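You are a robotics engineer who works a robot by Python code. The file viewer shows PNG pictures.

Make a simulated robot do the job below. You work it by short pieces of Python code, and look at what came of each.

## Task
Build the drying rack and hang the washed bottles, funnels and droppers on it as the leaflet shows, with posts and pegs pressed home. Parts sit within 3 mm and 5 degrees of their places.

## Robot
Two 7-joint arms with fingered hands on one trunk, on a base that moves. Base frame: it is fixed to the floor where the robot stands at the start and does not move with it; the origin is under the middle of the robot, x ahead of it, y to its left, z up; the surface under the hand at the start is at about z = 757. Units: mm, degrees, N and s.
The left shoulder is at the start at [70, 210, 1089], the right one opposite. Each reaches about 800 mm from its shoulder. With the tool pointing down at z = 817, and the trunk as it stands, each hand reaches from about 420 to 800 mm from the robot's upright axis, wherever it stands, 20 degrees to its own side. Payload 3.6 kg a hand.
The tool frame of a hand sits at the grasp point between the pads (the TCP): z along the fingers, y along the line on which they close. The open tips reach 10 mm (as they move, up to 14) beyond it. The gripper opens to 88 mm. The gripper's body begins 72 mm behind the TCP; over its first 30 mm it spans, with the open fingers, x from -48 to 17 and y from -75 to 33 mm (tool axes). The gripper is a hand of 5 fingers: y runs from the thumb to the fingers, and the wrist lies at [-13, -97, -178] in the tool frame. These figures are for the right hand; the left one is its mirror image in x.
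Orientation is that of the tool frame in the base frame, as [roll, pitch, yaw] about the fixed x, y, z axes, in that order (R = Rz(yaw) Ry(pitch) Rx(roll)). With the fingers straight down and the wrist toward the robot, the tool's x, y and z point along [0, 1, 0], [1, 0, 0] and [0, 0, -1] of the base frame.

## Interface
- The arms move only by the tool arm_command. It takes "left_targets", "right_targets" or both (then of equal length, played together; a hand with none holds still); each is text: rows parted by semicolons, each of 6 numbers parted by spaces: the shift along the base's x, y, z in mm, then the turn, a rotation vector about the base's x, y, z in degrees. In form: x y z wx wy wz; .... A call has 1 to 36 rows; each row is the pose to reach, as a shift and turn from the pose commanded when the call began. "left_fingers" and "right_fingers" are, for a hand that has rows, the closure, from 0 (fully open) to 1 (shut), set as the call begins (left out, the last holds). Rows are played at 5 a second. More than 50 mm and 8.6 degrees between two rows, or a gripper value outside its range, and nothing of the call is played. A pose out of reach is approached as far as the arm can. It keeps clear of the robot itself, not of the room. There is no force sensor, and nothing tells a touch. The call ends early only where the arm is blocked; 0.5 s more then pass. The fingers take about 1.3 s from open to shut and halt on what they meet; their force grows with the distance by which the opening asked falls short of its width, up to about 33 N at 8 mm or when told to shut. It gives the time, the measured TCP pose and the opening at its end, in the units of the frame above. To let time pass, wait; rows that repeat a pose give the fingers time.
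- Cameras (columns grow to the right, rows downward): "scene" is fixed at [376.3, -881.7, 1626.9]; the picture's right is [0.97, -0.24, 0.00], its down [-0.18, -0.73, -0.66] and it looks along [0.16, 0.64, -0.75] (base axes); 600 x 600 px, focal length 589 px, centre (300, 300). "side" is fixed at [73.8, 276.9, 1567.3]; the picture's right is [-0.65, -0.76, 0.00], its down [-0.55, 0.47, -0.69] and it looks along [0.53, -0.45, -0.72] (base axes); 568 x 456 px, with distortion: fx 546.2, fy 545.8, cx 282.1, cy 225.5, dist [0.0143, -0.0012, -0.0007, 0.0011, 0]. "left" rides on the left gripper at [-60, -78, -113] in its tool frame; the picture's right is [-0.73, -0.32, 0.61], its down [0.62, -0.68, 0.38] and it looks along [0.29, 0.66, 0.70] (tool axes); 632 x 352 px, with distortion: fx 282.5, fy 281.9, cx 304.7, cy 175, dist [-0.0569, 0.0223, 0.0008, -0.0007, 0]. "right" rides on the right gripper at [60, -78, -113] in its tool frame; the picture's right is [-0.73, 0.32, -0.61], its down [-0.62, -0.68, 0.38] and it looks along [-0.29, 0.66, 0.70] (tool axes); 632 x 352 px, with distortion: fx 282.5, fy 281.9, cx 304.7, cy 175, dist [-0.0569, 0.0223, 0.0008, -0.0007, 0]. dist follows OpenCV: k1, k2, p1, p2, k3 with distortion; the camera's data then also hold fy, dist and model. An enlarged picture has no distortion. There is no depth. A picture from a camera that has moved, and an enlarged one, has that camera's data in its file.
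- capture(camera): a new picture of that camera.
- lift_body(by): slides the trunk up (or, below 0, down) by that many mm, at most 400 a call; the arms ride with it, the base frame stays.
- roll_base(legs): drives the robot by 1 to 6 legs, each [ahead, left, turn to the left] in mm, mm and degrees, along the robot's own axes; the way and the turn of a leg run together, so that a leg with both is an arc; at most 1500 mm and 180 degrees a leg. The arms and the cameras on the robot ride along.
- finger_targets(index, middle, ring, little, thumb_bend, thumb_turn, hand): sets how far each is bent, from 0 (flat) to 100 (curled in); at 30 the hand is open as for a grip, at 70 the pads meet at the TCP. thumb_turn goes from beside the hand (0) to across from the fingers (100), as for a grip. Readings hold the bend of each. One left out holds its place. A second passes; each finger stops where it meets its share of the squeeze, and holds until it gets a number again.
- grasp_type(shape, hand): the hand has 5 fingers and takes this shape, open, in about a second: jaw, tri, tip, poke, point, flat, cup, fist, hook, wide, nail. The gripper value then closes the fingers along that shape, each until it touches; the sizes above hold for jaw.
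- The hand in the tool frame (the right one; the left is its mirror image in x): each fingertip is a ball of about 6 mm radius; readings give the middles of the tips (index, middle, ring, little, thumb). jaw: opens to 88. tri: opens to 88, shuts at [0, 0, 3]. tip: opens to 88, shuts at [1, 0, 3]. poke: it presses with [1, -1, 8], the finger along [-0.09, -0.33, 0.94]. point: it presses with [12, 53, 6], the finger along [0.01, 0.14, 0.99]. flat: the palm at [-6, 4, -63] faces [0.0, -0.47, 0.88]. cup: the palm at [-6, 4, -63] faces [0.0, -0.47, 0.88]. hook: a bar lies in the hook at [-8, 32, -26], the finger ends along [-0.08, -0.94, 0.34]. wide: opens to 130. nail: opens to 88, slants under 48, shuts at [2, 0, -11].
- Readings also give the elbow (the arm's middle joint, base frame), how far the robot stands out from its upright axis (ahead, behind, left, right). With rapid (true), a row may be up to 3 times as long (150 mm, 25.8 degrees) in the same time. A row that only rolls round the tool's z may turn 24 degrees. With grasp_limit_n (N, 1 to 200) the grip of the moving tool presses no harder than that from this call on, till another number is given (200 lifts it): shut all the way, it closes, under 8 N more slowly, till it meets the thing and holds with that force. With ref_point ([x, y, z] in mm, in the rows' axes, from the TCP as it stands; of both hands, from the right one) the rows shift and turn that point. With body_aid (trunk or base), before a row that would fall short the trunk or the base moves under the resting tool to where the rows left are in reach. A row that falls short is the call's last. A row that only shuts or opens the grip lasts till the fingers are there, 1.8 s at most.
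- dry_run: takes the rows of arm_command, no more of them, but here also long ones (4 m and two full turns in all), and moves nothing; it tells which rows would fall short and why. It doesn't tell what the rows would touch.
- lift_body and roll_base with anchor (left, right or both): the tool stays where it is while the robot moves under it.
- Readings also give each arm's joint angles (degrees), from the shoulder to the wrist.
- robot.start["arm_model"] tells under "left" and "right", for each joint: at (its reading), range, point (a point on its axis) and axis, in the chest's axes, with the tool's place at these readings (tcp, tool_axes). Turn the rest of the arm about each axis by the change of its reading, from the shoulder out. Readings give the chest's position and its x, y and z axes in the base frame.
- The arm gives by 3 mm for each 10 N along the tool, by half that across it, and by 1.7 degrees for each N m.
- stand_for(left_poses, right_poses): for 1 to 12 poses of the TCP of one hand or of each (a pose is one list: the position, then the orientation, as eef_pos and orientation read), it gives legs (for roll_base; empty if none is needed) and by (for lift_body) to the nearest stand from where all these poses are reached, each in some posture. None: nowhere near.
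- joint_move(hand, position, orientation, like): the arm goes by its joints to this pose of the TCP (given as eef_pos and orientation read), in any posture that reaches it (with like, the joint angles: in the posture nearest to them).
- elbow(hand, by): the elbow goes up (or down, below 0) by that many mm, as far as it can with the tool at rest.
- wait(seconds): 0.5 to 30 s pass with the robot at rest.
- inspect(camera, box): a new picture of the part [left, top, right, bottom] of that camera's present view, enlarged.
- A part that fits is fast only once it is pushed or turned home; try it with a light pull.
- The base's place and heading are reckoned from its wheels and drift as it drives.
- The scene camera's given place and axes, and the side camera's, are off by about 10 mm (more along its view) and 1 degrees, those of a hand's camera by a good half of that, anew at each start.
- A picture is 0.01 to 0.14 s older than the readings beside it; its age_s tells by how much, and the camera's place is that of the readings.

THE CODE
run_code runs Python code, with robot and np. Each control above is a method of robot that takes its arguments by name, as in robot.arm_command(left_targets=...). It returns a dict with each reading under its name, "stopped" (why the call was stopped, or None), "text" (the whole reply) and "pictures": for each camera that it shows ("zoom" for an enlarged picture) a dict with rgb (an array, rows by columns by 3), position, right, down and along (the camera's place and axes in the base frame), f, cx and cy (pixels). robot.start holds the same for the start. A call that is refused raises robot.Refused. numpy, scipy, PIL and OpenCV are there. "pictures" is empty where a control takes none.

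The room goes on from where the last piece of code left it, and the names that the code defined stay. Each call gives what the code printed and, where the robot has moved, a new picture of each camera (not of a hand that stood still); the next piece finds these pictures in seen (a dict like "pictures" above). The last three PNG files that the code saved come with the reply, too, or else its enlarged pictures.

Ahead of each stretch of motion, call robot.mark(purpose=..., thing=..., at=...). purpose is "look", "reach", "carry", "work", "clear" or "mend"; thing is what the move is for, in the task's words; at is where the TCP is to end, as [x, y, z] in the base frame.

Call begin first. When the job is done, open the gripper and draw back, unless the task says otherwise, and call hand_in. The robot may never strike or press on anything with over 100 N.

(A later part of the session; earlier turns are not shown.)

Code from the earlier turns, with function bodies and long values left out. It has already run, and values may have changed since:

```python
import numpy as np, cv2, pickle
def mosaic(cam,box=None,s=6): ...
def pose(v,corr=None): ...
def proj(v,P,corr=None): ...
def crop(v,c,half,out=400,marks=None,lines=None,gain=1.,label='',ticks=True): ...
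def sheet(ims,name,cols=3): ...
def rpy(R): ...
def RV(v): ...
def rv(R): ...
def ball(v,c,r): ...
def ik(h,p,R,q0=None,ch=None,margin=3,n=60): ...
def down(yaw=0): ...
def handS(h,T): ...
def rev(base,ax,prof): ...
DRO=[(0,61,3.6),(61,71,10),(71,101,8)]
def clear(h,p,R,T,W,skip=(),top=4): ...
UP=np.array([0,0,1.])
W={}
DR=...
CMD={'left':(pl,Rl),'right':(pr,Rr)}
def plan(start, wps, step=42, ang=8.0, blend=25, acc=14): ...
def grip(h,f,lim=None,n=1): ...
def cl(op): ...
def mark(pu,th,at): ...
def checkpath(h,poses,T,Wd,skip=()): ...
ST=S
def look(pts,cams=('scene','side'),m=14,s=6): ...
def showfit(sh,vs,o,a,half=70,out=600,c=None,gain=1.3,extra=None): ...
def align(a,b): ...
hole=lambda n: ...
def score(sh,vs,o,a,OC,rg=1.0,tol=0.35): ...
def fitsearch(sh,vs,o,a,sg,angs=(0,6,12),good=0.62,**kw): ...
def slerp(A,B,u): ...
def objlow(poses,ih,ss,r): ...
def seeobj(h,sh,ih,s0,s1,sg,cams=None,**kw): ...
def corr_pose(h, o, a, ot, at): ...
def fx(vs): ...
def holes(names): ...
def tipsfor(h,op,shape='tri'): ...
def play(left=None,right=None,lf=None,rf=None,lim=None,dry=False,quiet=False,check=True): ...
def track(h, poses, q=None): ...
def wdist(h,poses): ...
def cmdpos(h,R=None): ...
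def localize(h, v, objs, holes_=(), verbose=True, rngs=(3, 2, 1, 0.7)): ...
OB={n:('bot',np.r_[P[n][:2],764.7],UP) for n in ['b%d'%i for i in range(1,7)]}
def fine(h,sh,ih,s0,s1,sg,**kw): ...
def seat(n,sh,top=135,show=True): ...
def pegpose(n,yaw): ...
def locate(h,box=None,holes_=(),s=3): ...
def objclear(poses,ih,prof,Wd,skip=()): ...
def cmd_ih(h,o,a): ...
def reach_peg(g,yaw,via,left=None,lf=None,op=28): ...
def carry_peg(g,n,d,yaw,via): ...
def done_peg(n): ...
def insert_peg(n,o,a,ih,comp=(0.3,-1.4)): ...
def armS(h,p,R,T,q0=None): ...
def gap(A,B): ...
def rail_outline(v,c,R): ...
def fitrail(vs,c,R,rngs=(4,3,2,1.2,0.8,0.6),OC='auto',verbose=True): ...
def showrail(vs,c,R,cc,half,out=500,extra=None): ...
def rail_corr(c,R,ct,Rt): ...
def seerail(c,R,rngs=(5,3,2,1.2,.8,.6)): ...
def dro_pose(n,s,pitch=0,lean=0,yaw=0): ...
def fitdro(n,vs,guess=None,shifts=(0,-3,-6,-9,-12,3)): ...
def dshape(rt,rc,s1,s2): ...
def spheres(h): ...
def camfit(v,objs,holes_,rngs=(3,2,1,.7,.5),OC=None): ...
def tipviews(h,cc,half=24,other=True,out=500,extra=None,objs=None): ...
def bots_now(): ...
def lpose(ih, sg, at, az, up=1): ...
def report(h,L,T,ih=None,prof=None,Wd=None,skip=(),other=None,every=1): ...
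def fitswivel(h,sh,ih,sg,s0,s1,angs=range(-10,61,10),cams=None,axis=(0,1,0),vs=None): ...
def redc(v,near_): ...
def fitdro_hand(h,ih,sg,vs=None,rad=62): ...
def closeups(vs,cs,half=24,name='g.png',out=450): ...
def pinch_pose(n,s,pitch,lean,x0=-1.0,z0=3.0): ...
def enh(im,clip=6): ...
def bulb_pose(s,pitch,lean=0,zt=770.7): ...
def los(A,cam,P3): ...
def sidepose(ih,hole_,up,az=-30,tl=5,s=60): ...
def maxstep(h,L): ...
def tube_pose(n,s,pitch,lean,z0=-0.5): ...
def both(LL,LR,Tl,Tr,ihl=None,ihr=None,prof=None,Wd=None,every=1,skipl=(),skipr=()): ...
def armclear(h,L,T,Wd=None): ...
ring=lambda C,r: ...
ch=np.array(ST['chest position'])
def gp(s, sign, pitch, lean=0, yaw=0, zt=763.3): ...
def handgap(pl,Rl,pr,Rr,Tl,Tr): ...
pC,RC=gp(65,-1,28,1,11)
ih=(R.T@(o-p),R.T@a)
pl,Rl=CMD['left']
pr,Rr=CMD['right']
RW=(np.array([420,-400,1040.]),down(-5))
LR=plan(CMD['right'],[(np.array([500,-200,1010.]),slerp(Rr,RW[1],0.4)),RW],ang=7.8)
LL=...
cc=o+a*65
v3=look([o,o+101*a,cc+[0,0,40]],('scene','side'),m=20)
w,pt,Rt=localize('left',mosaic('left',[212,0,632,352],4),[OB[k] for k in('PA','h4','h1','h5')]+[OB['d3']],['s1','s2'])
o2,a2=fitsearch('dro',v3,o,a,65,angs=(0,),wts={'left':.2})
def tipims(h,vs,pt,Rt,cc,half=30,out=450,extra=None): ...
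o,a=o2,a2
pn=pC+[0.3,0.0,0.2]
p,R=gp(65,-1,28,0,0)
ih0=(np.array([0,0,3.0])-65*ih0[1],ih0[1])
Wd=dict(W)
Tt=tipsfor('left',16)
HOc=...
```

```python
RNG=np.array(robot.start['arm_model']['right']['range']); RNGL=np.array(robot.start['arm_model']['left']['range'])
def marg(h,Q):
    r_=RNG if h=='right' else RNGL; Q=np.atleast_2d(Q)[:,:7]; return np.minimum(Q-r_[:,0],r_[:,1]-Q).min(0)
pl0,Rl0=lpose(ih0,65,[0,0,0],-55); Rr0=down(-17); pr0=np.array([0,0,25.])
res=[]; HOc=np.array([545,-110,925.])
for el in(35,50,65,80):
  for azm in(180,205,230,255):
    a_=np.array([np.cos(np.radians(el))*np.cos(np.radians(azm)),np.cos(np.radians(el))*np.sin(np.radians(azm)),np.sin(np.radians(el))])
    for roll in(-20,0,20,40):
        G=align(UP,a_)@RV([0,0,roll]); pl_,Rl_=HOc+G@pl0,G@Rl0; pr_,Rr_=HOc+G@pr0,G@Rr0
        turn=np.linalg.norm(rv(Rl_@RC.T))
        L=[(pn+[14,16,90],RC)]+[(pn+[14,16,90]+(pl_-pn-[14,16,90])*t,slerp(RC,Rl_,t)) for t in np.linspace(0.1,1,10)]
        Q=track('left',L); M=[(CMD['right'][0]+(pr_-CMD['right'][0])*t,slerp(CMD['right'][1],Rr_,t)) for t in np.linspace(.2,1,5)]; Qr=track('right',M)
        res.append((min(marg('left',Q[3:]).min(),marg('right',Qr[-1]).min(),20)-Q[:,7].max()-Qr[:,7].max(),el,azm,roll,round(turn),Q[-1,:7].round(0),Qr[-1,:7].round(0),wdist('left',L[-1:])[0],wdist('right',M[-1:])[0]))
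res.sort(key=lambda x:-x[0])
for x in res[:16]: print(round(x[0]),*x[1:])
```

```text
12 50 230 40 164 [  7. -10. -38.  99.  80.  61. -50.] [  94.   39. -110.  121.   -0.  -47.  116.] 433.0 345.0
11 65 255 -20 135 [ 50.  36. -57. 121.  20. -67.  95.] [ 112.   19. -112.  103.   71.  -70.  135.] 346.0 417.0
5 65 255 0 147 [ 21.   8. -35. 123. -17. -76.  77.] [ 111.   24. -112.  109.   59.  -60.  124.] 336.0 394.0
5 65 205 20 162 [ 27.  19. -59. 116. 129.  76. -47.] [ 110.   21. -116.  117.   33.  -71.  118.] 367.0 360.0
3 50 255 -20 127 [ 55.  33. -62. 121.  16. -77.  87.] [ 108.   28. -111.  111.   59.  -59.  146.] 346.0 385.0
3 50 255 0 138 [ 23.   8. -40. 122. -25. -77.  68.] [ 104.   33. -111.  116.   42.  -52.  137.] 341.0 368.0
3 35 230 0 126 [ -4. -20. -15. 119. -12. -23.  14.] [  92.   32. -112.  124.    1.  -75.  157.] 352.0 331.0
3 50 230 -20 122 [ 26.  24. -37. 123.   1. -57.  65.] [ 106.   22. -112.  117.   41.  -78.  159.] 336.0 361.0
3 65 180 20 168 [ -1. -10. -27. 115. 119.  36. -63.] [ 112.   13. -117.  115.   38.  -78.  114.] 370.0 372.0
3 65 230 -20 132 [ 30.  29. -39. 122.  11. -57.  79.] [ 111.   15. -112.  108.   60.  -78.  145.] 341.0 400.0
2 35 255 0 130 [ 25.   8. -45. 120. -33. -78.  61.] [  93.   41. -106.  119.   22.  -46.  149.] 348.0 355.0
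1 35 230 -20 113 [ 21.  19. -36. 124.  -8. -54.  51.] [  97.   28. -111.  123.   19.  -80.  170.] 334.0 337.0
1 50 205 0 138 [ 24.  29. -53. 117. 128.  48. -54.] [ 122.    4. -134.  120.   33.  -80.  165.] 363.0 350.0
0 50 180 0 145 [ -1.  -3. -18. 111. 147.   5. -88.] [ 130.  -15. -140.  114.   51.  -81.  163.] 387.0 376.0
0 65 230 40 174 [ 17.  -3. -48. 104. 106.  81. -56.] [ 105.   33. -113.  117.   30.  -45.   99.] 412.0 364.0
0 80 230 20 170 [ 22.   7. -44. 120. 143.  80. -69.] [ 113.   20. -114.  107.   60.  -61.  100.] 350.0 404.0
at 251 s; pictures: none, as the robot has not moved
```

```python
mark('mend','dropper',pn)
play(left=[(pn+[1.5,1.5,14],RC),(pn+[0.3,0.3,6],RC),(pn+[0,0,1],RC),(pn,RC)],lf=cl(29))
grip('left',1.0,lim=3)
print(ST['left_fingertips'],ST['left_bend'])
v3=look([o,o+101*a,cc+[0,0,40]],('scene','side'),m=20)
w,pt,Rt=localize('left',mosaic('left',[212,0,632,352],4),[OB[k] for k in('PA','h4','h1','h5')],['s1','s2']); v3['left']=w
o2,a2=fitsearch('dro',v3,o,a,65,angs=(0,6,12),good=0.7,wts={'left':.2}); print(o2+65*a2-cc,a2)
ihL=cmd_ih('left',o2,a2); print(ihL,ihL[0]+65*ihL[1])
sheet(tipims('left',v3,*CMD['left'],cc,26)+showfit('dro',v3,o2,a2,out=450),'fit.png',cols=3)
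```

```text
t=252.1 stopped: None []
  left [ 604.1 -274.6  772. ] [-179.1  -28.1  -30.4] err [-2.   -0.25  1.98] [-0.13 -0.04  0.1 ] open 29.4 q [70, -7, -82, 33, 110, -53, -106] elb [354, 11, 999]
t=253.6 stopped: None []
  left [ 605.9 -274.2  771.4] [-179.1  -28.1  -30.4] err [-0.2   0.15  1.38] [-0.13 -0.04  0.1 ] open 11.8 q [70, -7, -82, 32, 110, -53, -107] elb [356, 10, 1002]
[[-7.2, 11.4, 2.6], [8.3, 7.2, 4.8], [21.1, -5.7, -47.1], [31.3, -6.3, -52.4], [0.0, -16.0, 2.3]] [65.0, 69.0, 96.0, 97.0, 61.0, 100.0]
loc [ 1.74  0.18  3.27 -0.   -0.02 -0.  ] n 35 inl 0.94 true-cmd [1.54 0.33 4.65]
fit o [ 655.19 -317.66  767.61] a [-0.7415, 0.6708, -0.0138] tilt 89.21 sd [0.22 0.37 0.62 0.33 0.53] {'scene': (73, 0.92), 'side': (27, 0.85), 'left': (53, 0.66)}
 score 0.90
[-0.13  1.    0.86] [-0.74  0.67 -0.01]
(array([55.63, 12.91, 32.09]), array([-0.87, -0.21, -0.44])) [-1.01 -0.64  3.23]
at 254 s; pictures: scene, left, side, fit.png
```

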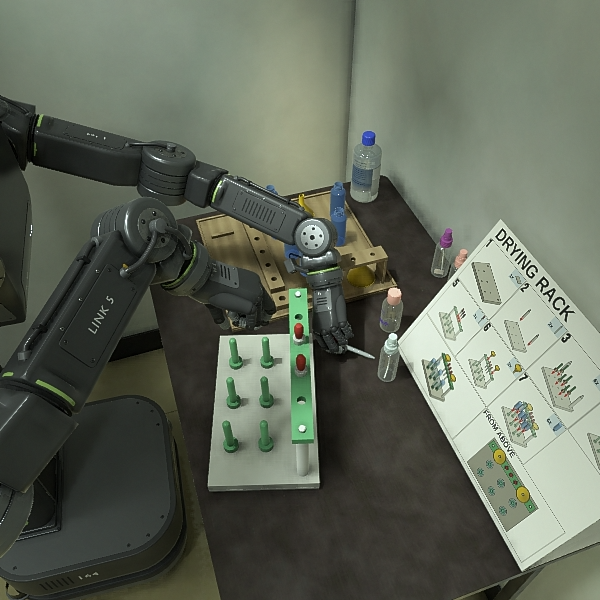

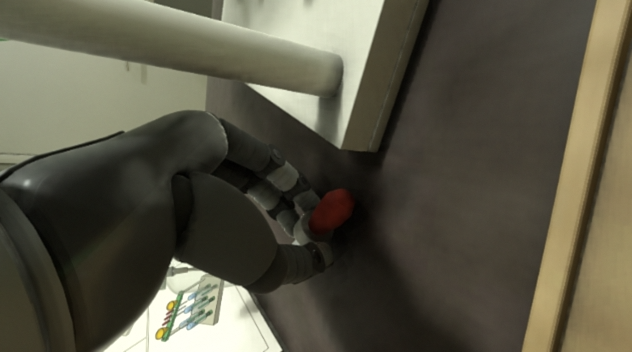

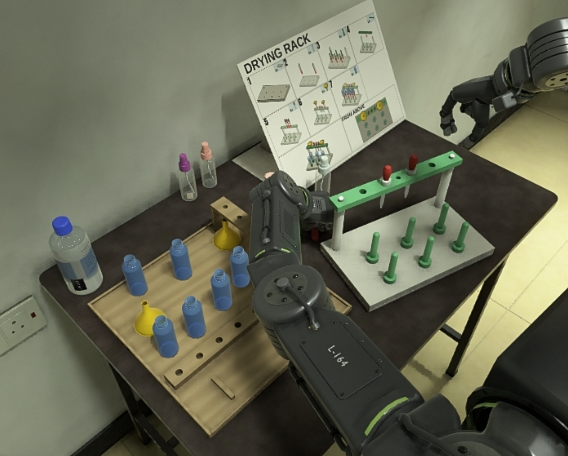

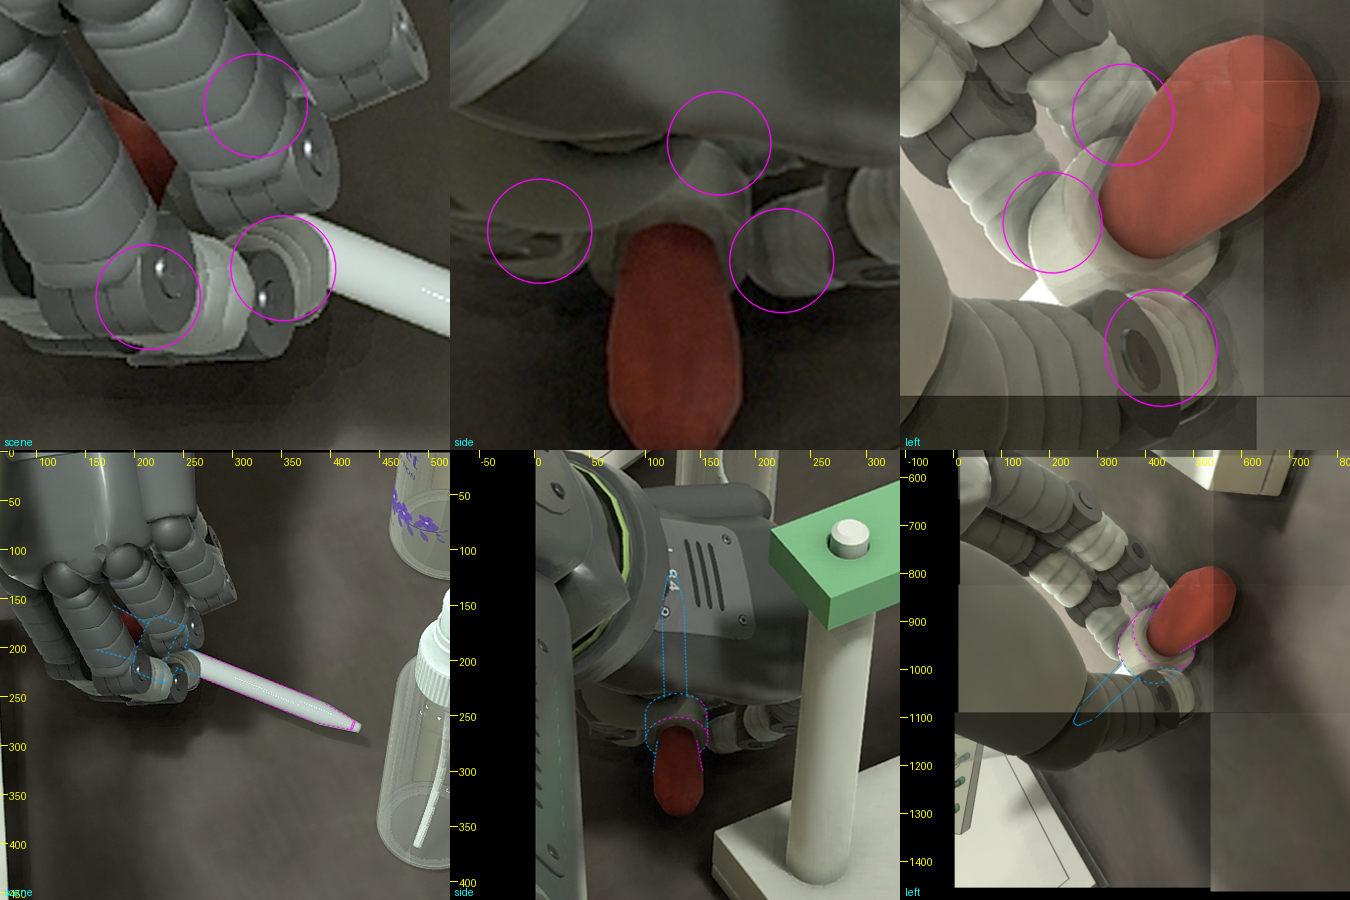

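```python
OB.pop('d3',None); W.pop('d3',None)
pc,Rc=CMD['left']
mark('carry','dropper',HOc)
play(left=[(pc+[1,1,8],Rc),(pc+[4,4,22],Rc),(pc+[7,8,38],Rc)])
print(ST['left_fingertips'],ST['left_bend'])
o,a=pc+[7,8,38]+Rc@ihL[0],Rc@ihL[1]
v3=look([o,o+101*a],('scene','side','left'),m=22)
o2,a2=fitsearch('dro',v3,o,a,65,angs=(0,6,12),good=0.7,wts={'left':.2})
ih2=cmd_ih('left',o2,a2); print(ih2,ih2[0]+65*ih2[1],np.degrees(np.arccos(ih2[1]@ihL[1])))
sheet(tipims('left',v3,*CMD['left'],o2+65*a2,26)+showfit('dro',v3,o2,a2,out=450),'fit.png',cols=3)
```

```text
t=254.8 stopped: None []
  left [ 611.9 -267.2  809.4] [-179.   -28.1  -30.5] err [-1.2  -0.85  1.38] [-0.05 -0.09  0.05] open 12.8 q [74, -4, -81, 39, 109, -55, -101] elb [362, 29, 1014]
[[-7.3, 11.3, 3.4], [8.3, 7.2, 4.8], [20.9, -4.5, -50.1], [30.7, -6.1, -55.8], [0.0, -16.0, 2.3]] [66.0, 69.0, 99.0, 100.0, 61.0, 100.0]
fit o [ 661.45 -310.25  803.31] a [-0.745, 0.6667, 0.0204] tilt 88.83 sd [0.19 0.27 0.45 0.24 0.4 ] {'scene': (77, 0.94), 'side': (51, 0.84), 'left': (40, 0.7)}
 score 0.88
(array([54.26, 13.83, 33.94]), array([-0.86, -0.2 , -0.47])) [-1.39  0.58  3.08] 1.986264994834529
at 255 s; pictures: scene, left, side, fit.png
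```

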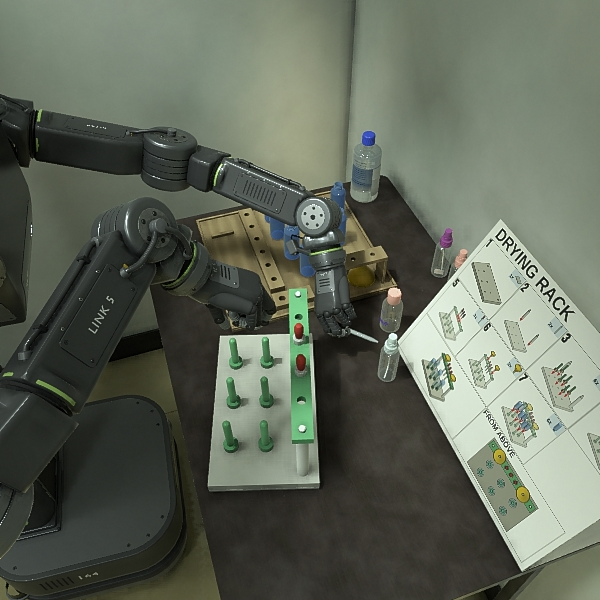

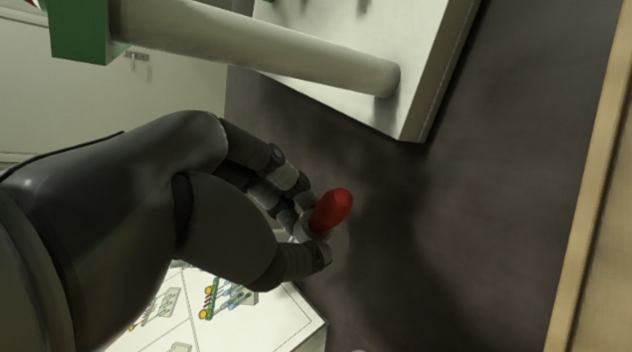

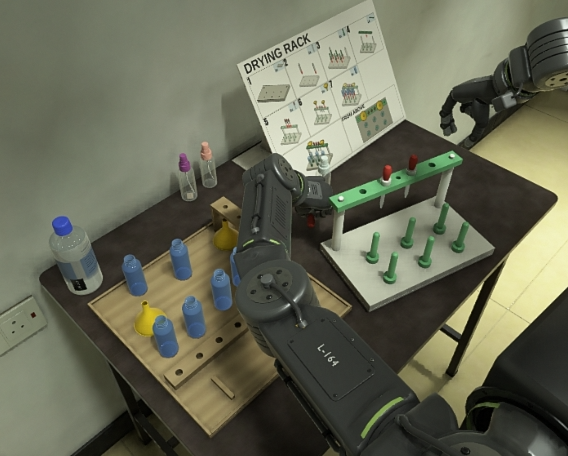

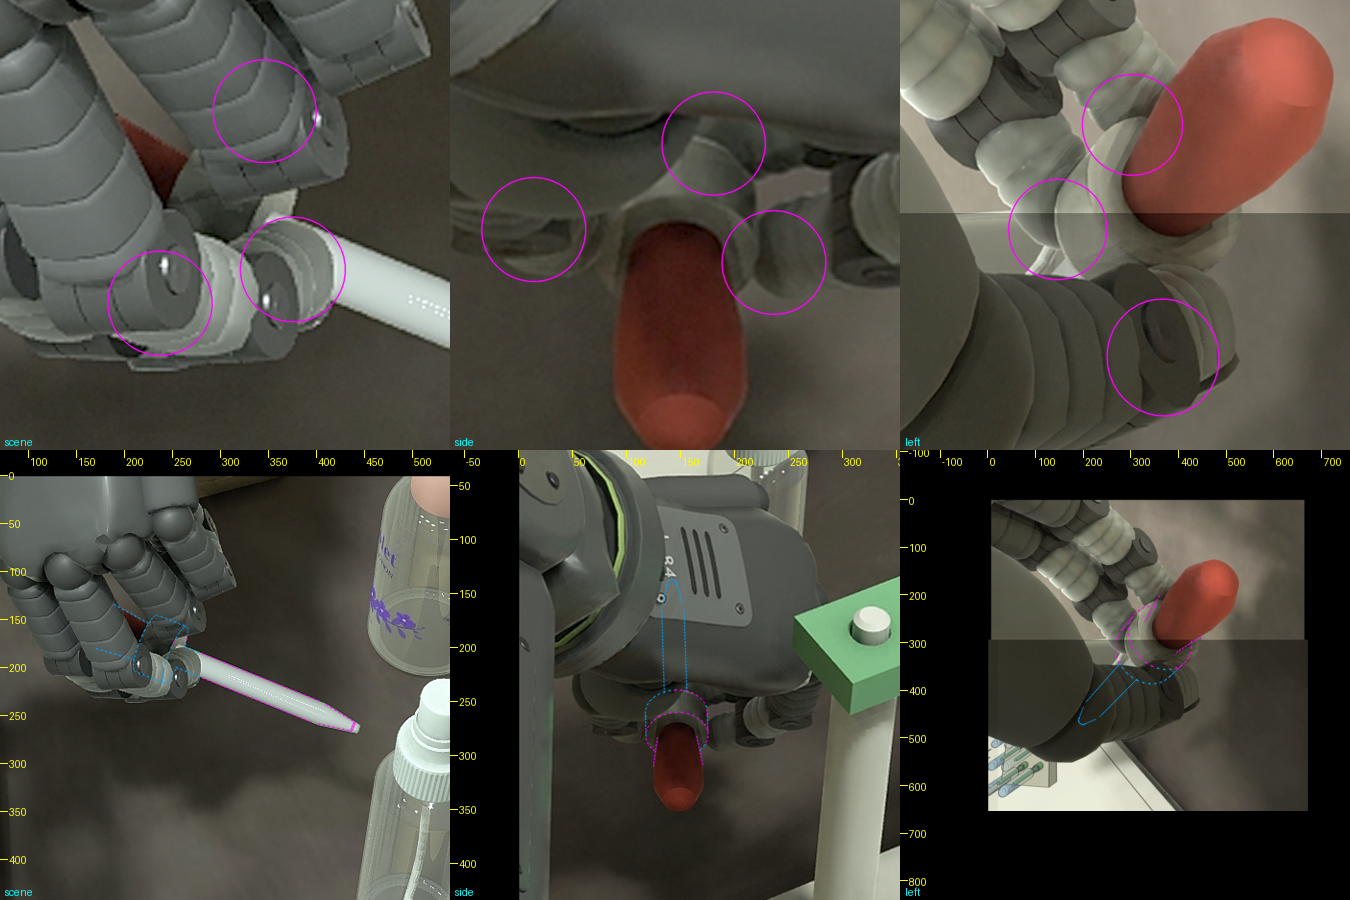

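```python
ihL=(np.array([55.0,13.3,33.0]),np.array([-0.865,-0.205,-0.455])/np.linalg.norm([-0.865,-0.205,-0.455])); Tt=np.array(ST['left_fingertips'])
pc,Rc=CMD['left']; Tr=np.array(ST['right_fingertips'])
HOc=np.array([550,-120,925.]); el,azm=68,258
aH=np.array([np.cos(np.radians(el))*np.cos(np.radians(azm)),np.cos(np.radians(el))*np.sin(np.radians(azm)),np.sin(np.radians(el))])
G=align(UP,aH); pl0,Rl0=lpose(ihL,65,[0,0,0],-76); pH,RH=HOc+G@pl0,G@Rl0
for yaw in(-45,-35,-25,-15,-5):
    q,e=ik('right',HOc+aH*21,G@down(yaw),[112,19,-112,103,71,-70,135],ch)
    print(yaw,[(k[0][:9],k[1][:9],v) for k,v in handgap(pH,RH,HOc+aH*21,G@down(yaw),Tt,Tr)][:3],np.round(q),round(float(e),1))
Rg=G@down(-22); hov=(HOc+aH*(36+20),Rg)
LL=plan(CMD['left'],[(pc+[8,12,55],slerp(Rc,RH,0.04),30),(np.array([600,-190,915.]),slerp(Rc,RH,0.35)),(pH,RH)],ang=7.9)
LR=plan(CMD['right'],[(hov[0]+[-10,-50,25],Rg),hov]); LR=[CMD['right']]*(len(LL)-len(LR)+1)+LR
both(LL,LR,Tt,Tr,ihl=ihL,prof=DRO,every=2)
print(track('left',LL).round(0)[::3],track('left',LL)[-1].round(0))
for i in range(len(LL)-6,len(LR)):
    l=LL[min(i,len(LL)-1)]; print(i,checkpath('right',[LR[i]],Tr,{'dro':rev(l[0]+l[1]@ihL[0],l[1]@ihL[1],DRO)})[0])
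```

```text
-45 [('camera', 'flange', -15.4), ('camera', 'wrist', -4.4), ('thumb', 'thumbtip', 0.2)] [ 112.   16. -111.   98.   78.  -74.  134.] 0.0
-35 [('camera', 'flange', -12.8), ('camera', 'wrist', -3.6), ('thumb', 'thumbtip', -2.1)] [ 112.   19. -112.  102.   73.  -69.  129.] 0.0
-25 [('camera', 'flange', -6.8), ('thumbtip', 'thumbtip', -3.6), ('thumb', 'thumbtip', -3.3)] [ 112.   22. -113.  105.   67.  -64.  124.] 0.0
-15 [('camera', 'camera', -7.7), ('thumbtip', 'thumbtip', -4.1), ('thumb', 'thumbtip', -2.9)] [ 112.   24. -114.  107.   62.  -58.  118.] 0.2
-5 [('camera', 'camera', -19.3), ('thumbtip', 'thumbtip', -3.1), ('thumb', 'thumbtip', -1.2)] [ 112.   27. -116.  109.   58.  -52.  112.] 0.0
 0 L[ 614. -264.  817.] (14.2, 'railR', 'palm') R[ 420. -400. 1040.] (96.6, 'd2R', 'middletip') gap 225.4 elbL y24 objL (27.5, 'spray')
 2 L[ 620. -253.  861.] (23.6, 'railR', 'index') R[ 420. -400. 1040.] (96.6, 'd2R', 'middletip') gap 212.0 elbL y50 objL (45.6, 'violet')
 4 L[ 614. -232.  881.] (33.3, 'railR', 'index') R[ 420. -400. 1040.] (96.6, 'd2R', 'middletip') gap 215.4 elbL y100 objL (33.7, 'violet')
 6 L[ 607. -211.  898.] (44.1, 'railR', 'index') R[ 420. -400. 1040.] (96.6, 'd2R', 'middletip') gap 224.0 elbL y144 objL (40.7, 'railR')
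 8 L[ 600. -191.  914.] (57.8, 'railR', 'indextip') R[ 420. -400. 1040.] (96.6, 'd2R', 'middletip') gap 238.0 elbL y181 objL (52.3, 'railR')
10 L[ 592. -178.  917.] (64.4, 'railR', 'indextip') R[ 420. -400. 1040.] (96.6, 'd2R', 'middletip') gap 251.6 elbL y204 objL (51.0, 'stand')
12 L[ 584. -167.  919.] (72.3, 'stand', 'middletip') R[ 420. -400. 1040.] (96.6, 'd2R', 'middletip') gap 258.1 elbL y223 objL (41.7, 'stand')
14 L[ 576. -155.  921.] (73.7, 'stand', 'middletip') R[ 425. -392. 1038.] (93.3, 'd2R', 'middletip') gap 237.4 elbL y233 objL (35.9, 'stand')
16 L[ 567. -144.  922.] (76.5, 'stand', 'middletip') R[ 453. -340. 1029.] (77.8, 'd1R', 'middletip') gap 179.6 elbL y237 objL (31.2, 'stand')
18 L[ 559. -132.  924.] (74.2, 'b4', 'middletip') R[ 492. -269. 1016.] (82.7, 'd1R', 'middletip') gap 112.4 elbL y237 objL (26.9, 'b4')
20 L[ 552. -121.  926.] (72.1, 'b4', 'middletip') R[ 530. -198. 1003.] (88.3, 'PA', 'middletip') gap 61.3 elbL y234 objL (30.8, 'b4')
22 L[ 549. -117.  927.] (71.8, 'b4', 'middletip') R[ 544. -148.  981.] (98.5, 'PA', 'little') gap 22.9 elbL y232 objL (35.4, 'b4')
23 L[ 549. -117.  927.] (71.8, 'b4', 'middletip') R[ 546. -141.  977.] (99, '', '') gap 15.4 elbL y232 objL (35.4, 'b4')
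steps (np.float64(22.9), np.float64(7.71)) (np.float64(41.1), np.float64(4.7)) ik 0.2 0.1 wd 359.0 287.0
24 rows; ['every row is in reach']
[[  74.   -5.  -80.   37.  110.  -56. -101.    0.]
 [  78.    5.  -80.   52.  110.  -52.  -83.    0.]
 [  78.   18.  -82.   71.  107.  -39.  -53.    0.]
 [  83.   28.  -90.   85.   95.  -25.  -15.    0.]
 [  81.   34.  -90.   97.   57.  -25.   41.    0.]
 [  69.   36.  -77.  106.   37.  -41.   72.    0.]
 [  63.   36.  -69.  113.   29.  -58.   95.    0.]
 [  59.   35.  -65.  117.   27.  -71.  110.    0.]] [ 59.  35. -65. 118.  27. -73. 112.   0.]
17 (99, '', '')
18 (99, '', '')
19 (93.9, 'dro', 'indextip')
20 (63.8, 'dro', 'indextip')
21 (36.4, 'dro', 'indextip')
22 (19.5, 'dro', 'indextip')
23 (14.0, 'dro', 'indextip')
at 255 s; pictures: scene, side
```

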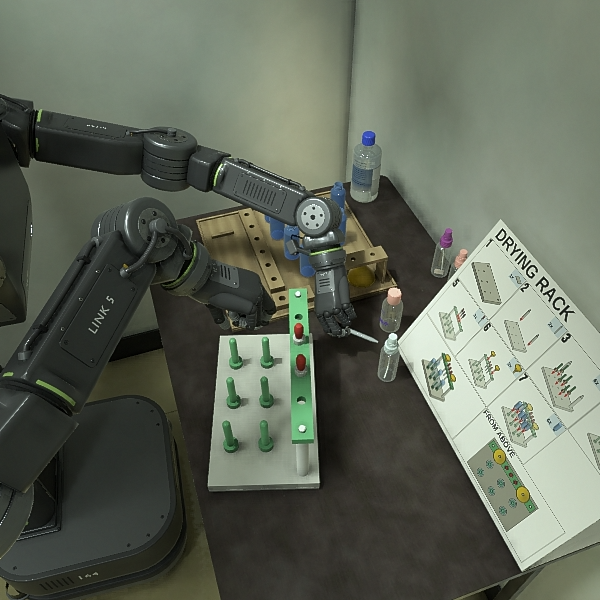

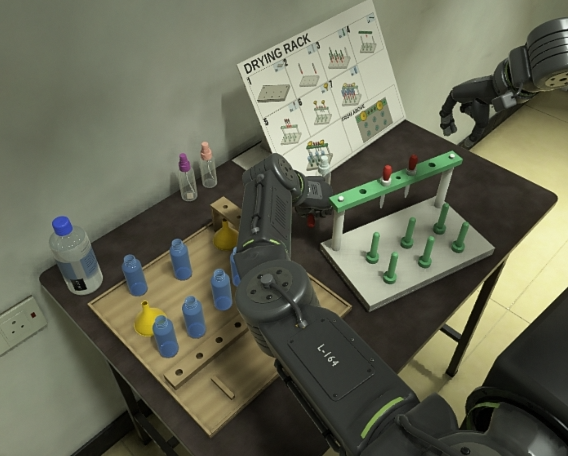

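```python
AL_,nL=handS('left',Tt); AR_,nR_=handS('right',tipsfor('right',23)); nL=np.array(nL); nR_=np.array(nR_)
fL=np.array([any(k in n for k in('thumb','index','middle')) for n in nL]); fR=np.array([any(k in n for k in('thumb','index','middle')) for n in nR_])
def hg(pl,Rl,pr,Rr):
    a_=pl+AL_[:,:3]@Rl.T; b_=pr+AR_[:,:3]@Rr.T
    D_=np.linalg.norm(a_[:,None]-b_[None],axis=2)-AL_[:,None,3]-AR_[None,:,3]; M=fL[:,None]&fR[None]
    return round(float(D_[M].min()),1),round(float(D_[~M].min()),1)
for yaw in range(-60,150,15):
    row=[]
    for pitch in(-20,-10,0,10,20):
        R=G@down(yaw)@RV([0,pitch,0]); p=HOc+aH*20-R@[0,0,3]; row.append(hg(pH,RH,p,R))
    R=G@down(yaw); q,e=ik('right',HOc+aH*23,R,[112,19,-112,103,71,-70,135-yaw],ch)
    print(yaw,row,np.round(q),round(float(e),1))
```

```text
-60 [(5.4, 13.2), (5.4, 5.7), (5.5, -11.0), (5.5, -22.9), (4.8, -24.7)] [ 114.   12. -113.   91.   89.  -78.  142.] 0.0
-45 [(1.8, 6.9), (1.8, -6.5), (1.9, -14.3), (2.0, -13.5), (1.8, -4.4)] [ 114.   16. -114.   98.   80.  -72.  135.] 0.2
-30 [(-0.7, -8.8), (-0.7, -13.3), (-0.6, -9.1), (-0.6, 1.6), (-0.5, -3.5)] [ 115.   19. -116.  103.   72.  -64.  128.] 0.0
-15 [(-1.6, -19.9), (-1.7, -11.9), (-1.7, -6.3), (-1.7, -10.6), (-1.7, -2.7)] [ 114.   24. -116.  107.   63.  -57.  119.] 0.1
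0 [(-1.2, -21.3), (-0.5, -20.5), (-0.3, -21.7), (-0.4, -9.0), (-0.4, 10.7)] [ 113.   28. -116.  110.   56.  -48.  108.] 0.1
15 [(-3.0, -22.2), (-1.9, -20.5), (-0.9, -11.9), (0.2, 7.7), (1.5, 25.0)] [ 110.   32. -116.  110.   53.  -39.   94.] 0.0
30 [(-3.1, -0.4), (-2.1, 0.2), (-1.0, 11.0), (0.2, 27.5), (0.8, 28.6)] [ 108.   35. -115.  108.   56.  -28.   75.] 0.0
45 [(-0.8, 17.2), (0.2, 22.0), (1.1, 23.7), (-0.1, 24.6), (-1.3, 25.6)] [ 110.   35. -120.  104.   76.  -15.   45.] 0.1
60 [(1.8, 14.7), (0.7, 18.3), (-0.4, 21.4), (-1.5, 22.3), (-2.6, 22.7)] [  99.   38. -106.   99.  110.  -21.   -9.] 0.0
75 [(1.5, 10.5), (0.3, 14.8), (-0.8, 17.0), (-1.7, 18.1), (-2.5, 18.2)] [ 88.  38. -91.  92. 121. -35. -38.] 0.1
90 [(3.0, 6.0), (2.0, 9.2), (1.2, 11.3), (0.5, 13.2), (0.1, 14.3)] [ 84.  34. -85.  85. 128. -48. -59.] 0.0
105 [(0.3, 3.4), (1.9, 5.5), (2.1, 7.1), (2.4, 8.8), (3.0, 10.7)] [ 84.  30. -83.  76. 133. -60. -75.] 0.0
120 [(-2.8, 4.2), (-1.6, 5.0), (-1.3, 5.7), (-0.7, 6.6), (0.2, 7.7)] [ 85.  25. -83.  68. 136. -72. -90.] 0.0
135 [(-4.6, 3.2), (-4.0, 3.5), (-3.0, 3.7), (-2.0, 4.0), (-1.1, 4.5)] [  95.   19. -100.   59.  150.  -78. -110.] 0.1
at 255 s; pictures: none, as the robot has not moved
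```

```python
Rg=G@down(46); hov=(HOc+aH*(36+20),Rg)
LR=plan(CMD['right'],[(hov[0]+[-10,-50,25],Rg),hov],ang=7.8); LR=[CMD['right']]*(len(LL)-len(LR)+1)+LR
ok=both(LL,LR,Tt,Tr,ihl=ihL,prof=DRO,every=3)
if ok:
    mark('carry','dropper',pH)
    play(left=LL,right=LR)
    print(ST['left_fingertips'],ST['left_bend'])
    vs,o2,a2=seeobj('left','dro',ihL,0,101,65,cams=('scene','side','left','right'),wts={'left':.1,'right':.1})
    print(o2,a2,cmd_ih('left',o2,a2),o2+65*a2-HOc)
    sheet(showfit('dro',vs,o2,a2,out=450),'fit.png',cols=4)
```

```text
0 L[ 614. -264.  817.] (14.2, 'railR', 'palm') R[ 420. -400. 1040.] (96.6, 'd2R', 'middletip') gap 225.4 elbL y24 objL (27.5, 'spray')
 3 L[ 617. -243.  872.] (29.2, 'railR', 'index') R[ 420. -400. 1040.] (96.6, 'd2R', 'middletip') gap 213.0 elbL y75 objL (36.9, 'violet')
 6 L[ 607. -211.  898.] (44.1, 'railR', 'index') R[ 420. -400. 1040.] (96.6, 'd2R', 'middletip') gap 224.0 elbL y144 objL (40.7, 'railR')
 9 L[ 596. -184.  916.] (61.3, 'railR', 'indextip') R[ 420. -400. 1040.] (96.6, 'd2R', 'middletip') gap 244.8 elbL y194 objL (55.4, 'railR')
12 L[ 584. -167.  919.] (72.3, 'stand', 'middletip') R[ 423. -394. 1039.] (94.1, 'd2R', 'middletip') gap 254.9 elbL y223 objL (41.7, 'stand')
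15 L[ 572. -149.  921.] (75.0, 'stand', 'middletip') R[ 459. -329. 1027.] (76.2, 'd1R', 'middletip') gap 178.8 elbL y236 objL (33.2, 'stand')
18 L[ 559. -132.  924.] (74.2, 'b4', 'middletip') R[ 504. -247. 1012.] (93.3, 'PA', 'thumbtip') gap 106.8 elbL y237 objL (26.9, 'b4')
21 L[ 550. -118.  926.] (71.9, 'b4', 'middletip') R[ 541. -165.  989.] (91.7, 'railR', 'thumbtip') gap 52.2 elbL y232 objL (34.0, 'b4')
23 L[ 549. -117.  927.] (71.8, 'b4', 'middletip') R[ 546. -141.  977.] (99, '', '') gap 28.1 elbL y232 objL (35.4, 'b4')
steps (np.float64(22.9), np.float64(7.71)) (np.float64(32.1), np.float64(7.21)) ik 0.2 0.1 wd 359.0 287.0
24 rows; ['every row is in reach']
t=260.8 stopped: None []
  left [ 549.1 -117.6  927.7] [179.3  43.6 111.3] err [ 0.3  -0.65  1.16] [ 0.24 -0.15 -0.27] open 12.9 q [62, 36, -68, 118, 27, -72, 114] elb [310, 238, 985]
  right [ 545.9 -141.9  977. ] [161.3 -11.8 137.5] err [ 0.26 -1.38  0.08] [ 0.08  0.4  -0.37] open 24.8 q [108, 40, -111, 106, 86, -22, 31] elb [315, -516, 1168]
[[-7.3, 11.3, 3.4], [7.6, 7.0, 3.3], [20.9, -4.5, -50.1], [30.7, -6.1, -55.8], [0.0, -16.0, 2.3]] [65.0, 69.0, 99.0, 100.0, 61.0, 100.0]
fit o [555.29 -97.85 859.8 ] a [-0.0664, -0.3557, 0.9323] tilt 21.21 sd [0.17 0.74 0.7  0.46 0.45] {'scene': (21, 0.95), 'left': (32, 0.56), 'right': (63, 0.65)}
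 score 0.85
 moved in hand [ 0.69 -0.31 -5.75] 1.27
[555.29 -97.85 859.8 ] [-0.07 -0.36  0.93] (array([57.23, 12.87, 37.69]), array([-0.87, -0.19, -0.46])) [ 0.98 -0.97 -4.6 ]
at 261 s; pictures: scene, right, left, side, fit.png
```

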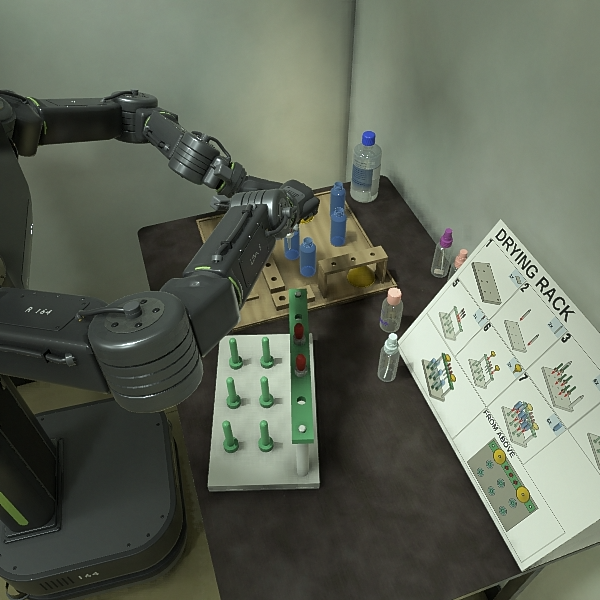

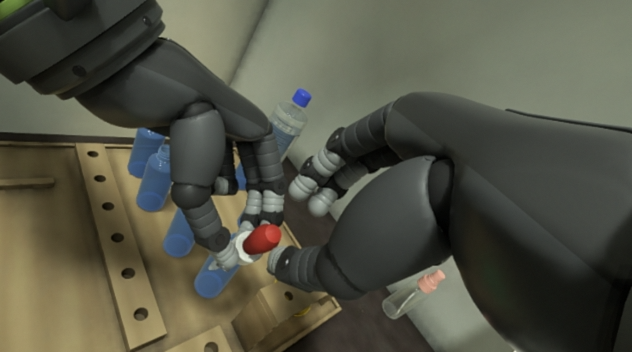

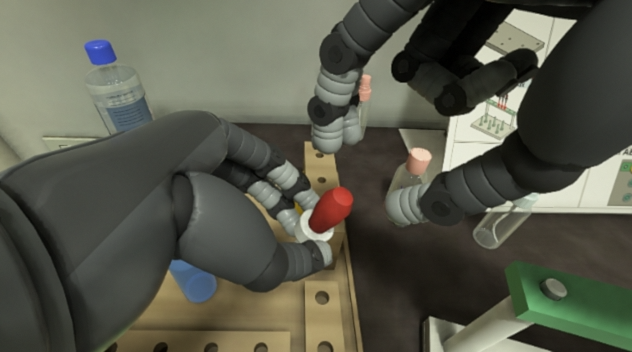

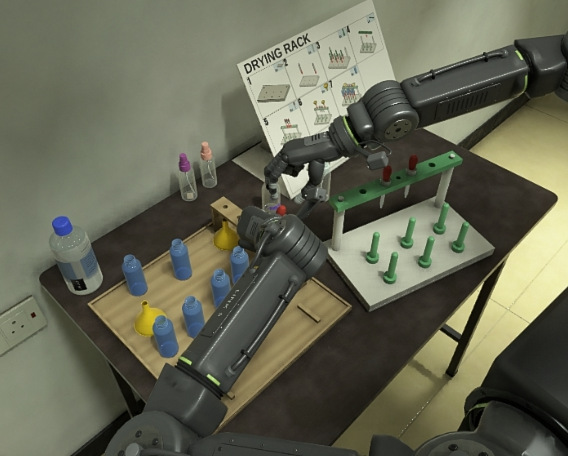

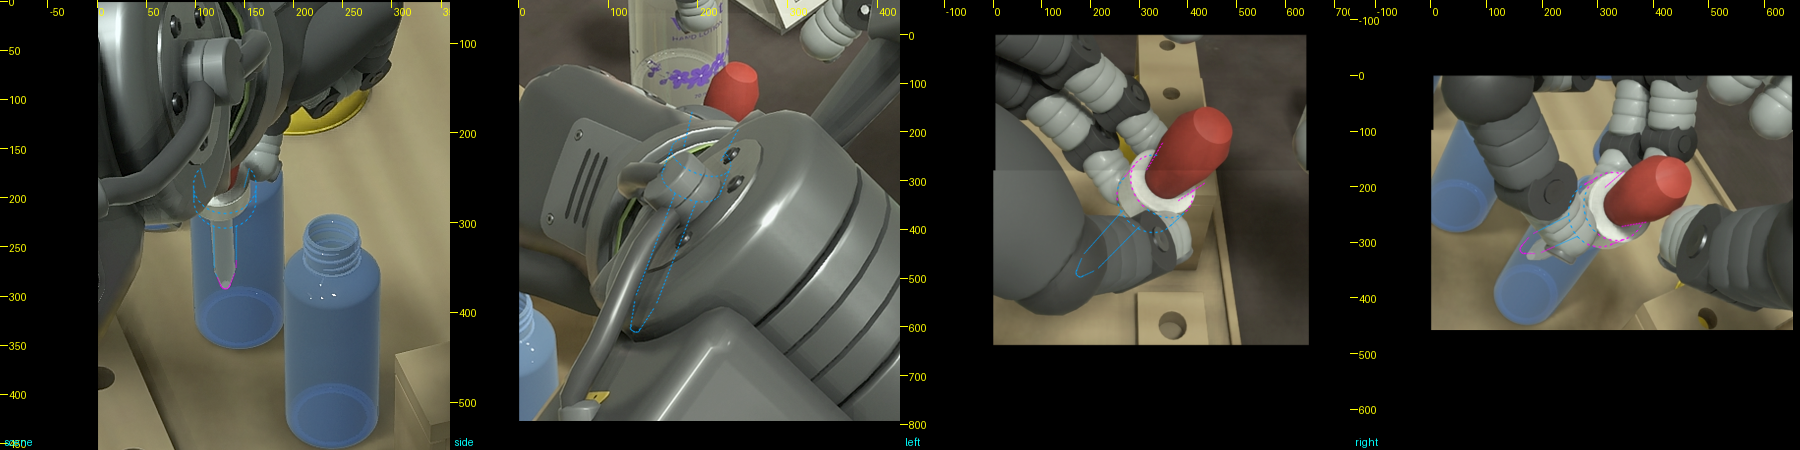

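```python
pl,Rl=CMD['left']; pr,Rr=CMD['right']; oP,aP=pl+Rl@ihL[0],Rl@ihL[1]
TRw=pr+np.array([[7,18.5,3.4],[-7,18.5,3.4],[0,-18.7,3.2]])@Rr.T
cc=oP+aP*100
v4=look([oP+aP*55,*TRw,cc+[0,0,20]],('scene','side','left','right'),m=16)
def ringp(C,ax,r,n=40):
    b1=np.cross(ax,[1,0,0.01]); b1/=np.linalg.norm(b1); b2=np.cross(ax,b1); t=np.linspace(0,2*np.pi,n); return C+r*(np.cos(t)[:,None]*b1+np.sin(t)[:,None]*b2)
ims=[]
for k,v in v4.items():
    pp,RR,f_=pose(v); c=cc if k!='scene' else oP+aP*70; z=(c-pp)@RR[:,2]
    ims.append(crop(v,proj(v,c),42*f_/z,700,lines=[ball(v,t,6) for t in TRw]+[proj(v,ringp(oP+aP*s,aP,r)) for s,r in((60,9.5),(70,9.5),(101.5,4))],gain=1.3,label=k))
sheet(ims,'h.png',cols=2)
```

```text
at 261 s; pictures: h.png
```

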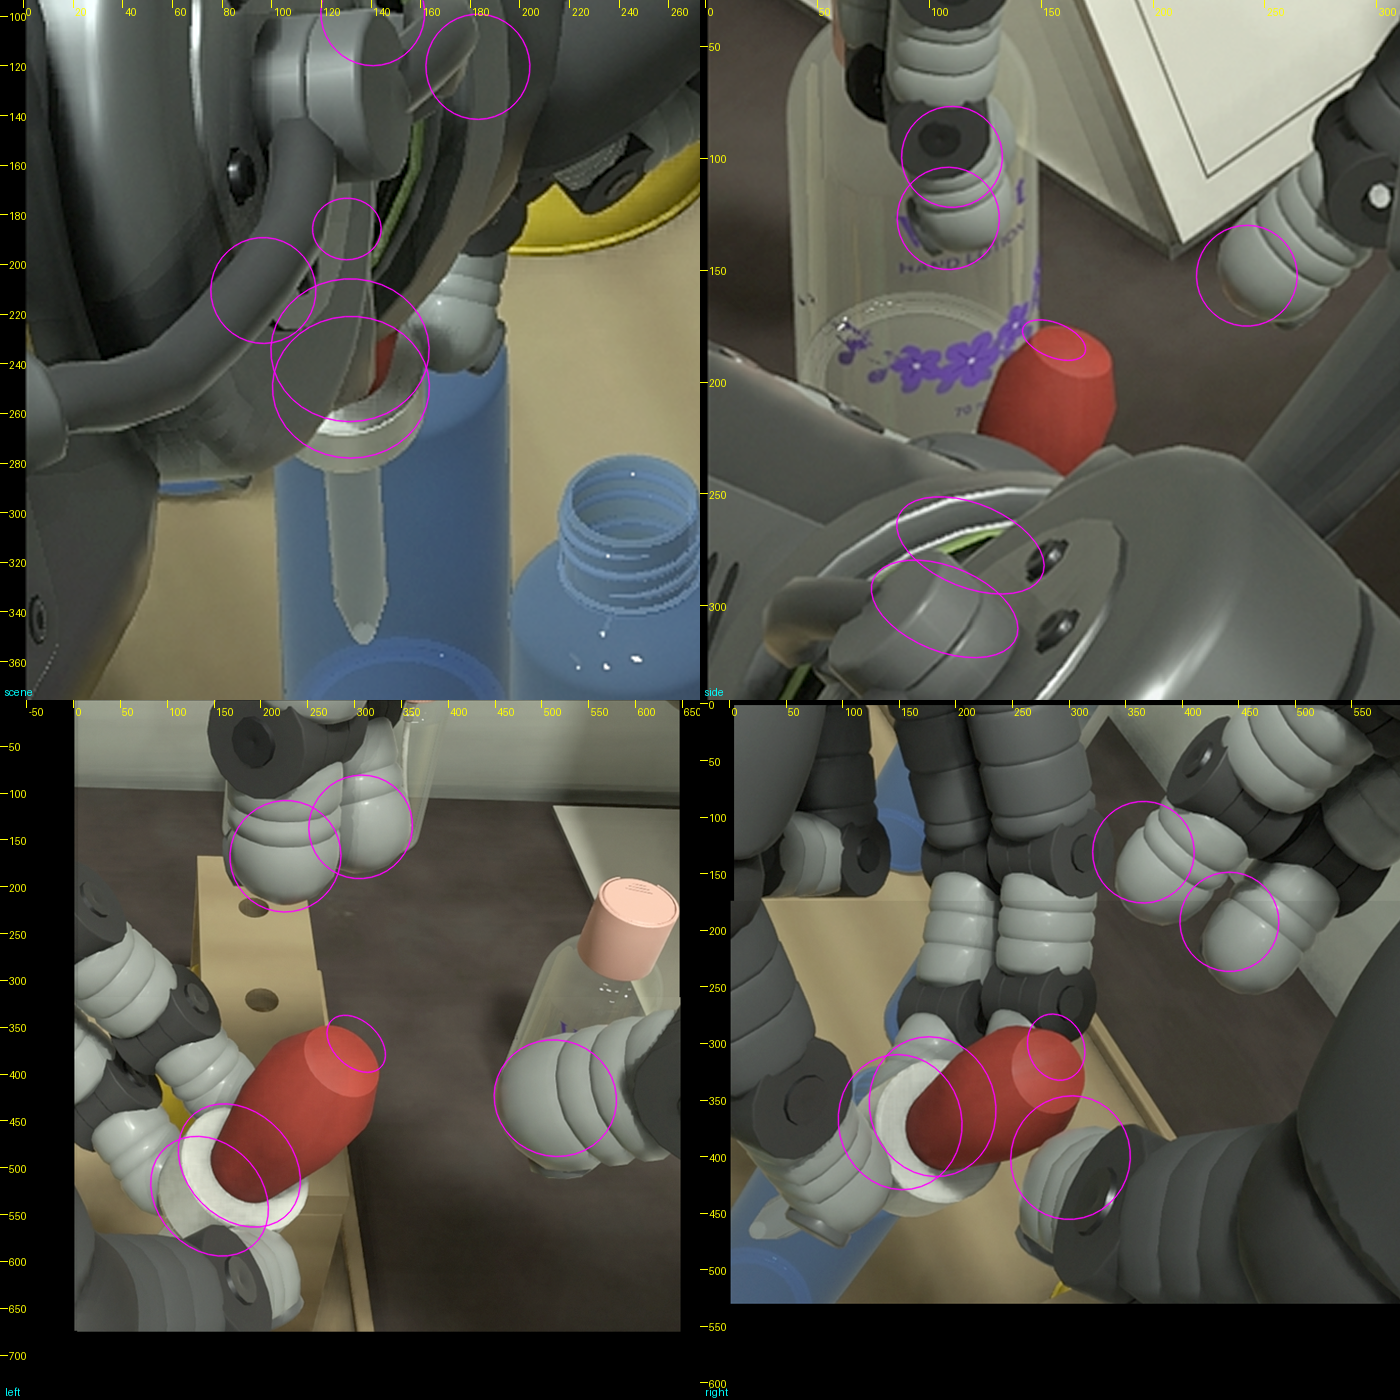

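```python
def solve_off(vs,c,obs):
    A=[];b=[]
    for k,(du,dv,w) in obs.items():
        pp,RR,f_=pose(vs[k]); d=(c-pp)/np.linalg.norm(c-pp); z=(c-pp)@RR[:,2]
        J=np.array([(proj(vs[k],c+e)-proj(vs[k],c))*z/f_ for e in np.eye(3)]).T
        A+=list(J*w); b+=[du*w,dv*w]
    x,res,_,_=np.linalg.lstsq(np.array(A),np.array(b),rcond=None); return x,np.array(A)@x-b
d,res=solve_off(v4,cc,{'side':(0.4,2.3,1),'left':(-1.9,2.0,1),'right':(-2.5,0.5,1)}); print(d,res,Rr.T@d)
pg=oP+d+aP*84-Rr@[0,0,3]
print(hg(pl,Rl,pg-d,Rr))
mark('reach','dropper',pg)
play(right=[(pg+aP*24,Rr),(pg+aP*12,Rr),(pg+aP*4,Rr),(pg,Rr)],rf=cl(22))
grip('right',1.0,lim=4)
print(ST['right_fingertips'],ST['right_bend'],ST['left_fingertips'],ST['left_bend'])
v4=look([oP+aP*55,oP+aP*100],('scene','side','left','right'),m=22)
closeups(v4,[oP+d+aP*80],half=26)
```

```text
[-1.53  1.2  -1.65] [-0.3   0.23  0.53  0.15  0.03 -0.28] [ 1.57 -0.77  1.85]
(0.0, 22.8)
t=262.0 stopped: None []
  right [ 545.9 -126.9  944.7] [161.3 -11.8 137.5] err [-0.86 -0.04  0.95] [ 0.08  0.4  -0.37] open 22.7 q [105, 37, -113, 105, 76, -19, 40] elb [324, -506, 1153]
t=263.3 stopped: None []
  right [ 545.7 -126.7  944.2] [161.4 -11.7 137.4] err [-1.06  0.16  0.45] [-0.06  0.39 -0.45] open 6.7 q [105, 36, -113, 105, 76, -19, 41] elb [324, -505, 1153]
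[[6.8, 5.5, 2.9], [-6.9, 9.2, 2.3], [-20.7, -6.2, -48.1], [-30.9, -6.9, -53.0], [0.0, -13.3, 2.8]] [70.0, 67.0, 96.0, 97.0, 65.0, 100.0] [[-8.5, 11.4, 3.3], [8.6, 6.1, 3.2], [20.9, -4.5, -50.1], [30.7, -6.1, -55.8], [0.0, -16.0, 2.3]] [65.0, 70.0, 99.0, 100.0, 61.0, 100.0]
at 263 s; pictures: scene, right, side, g.png
```

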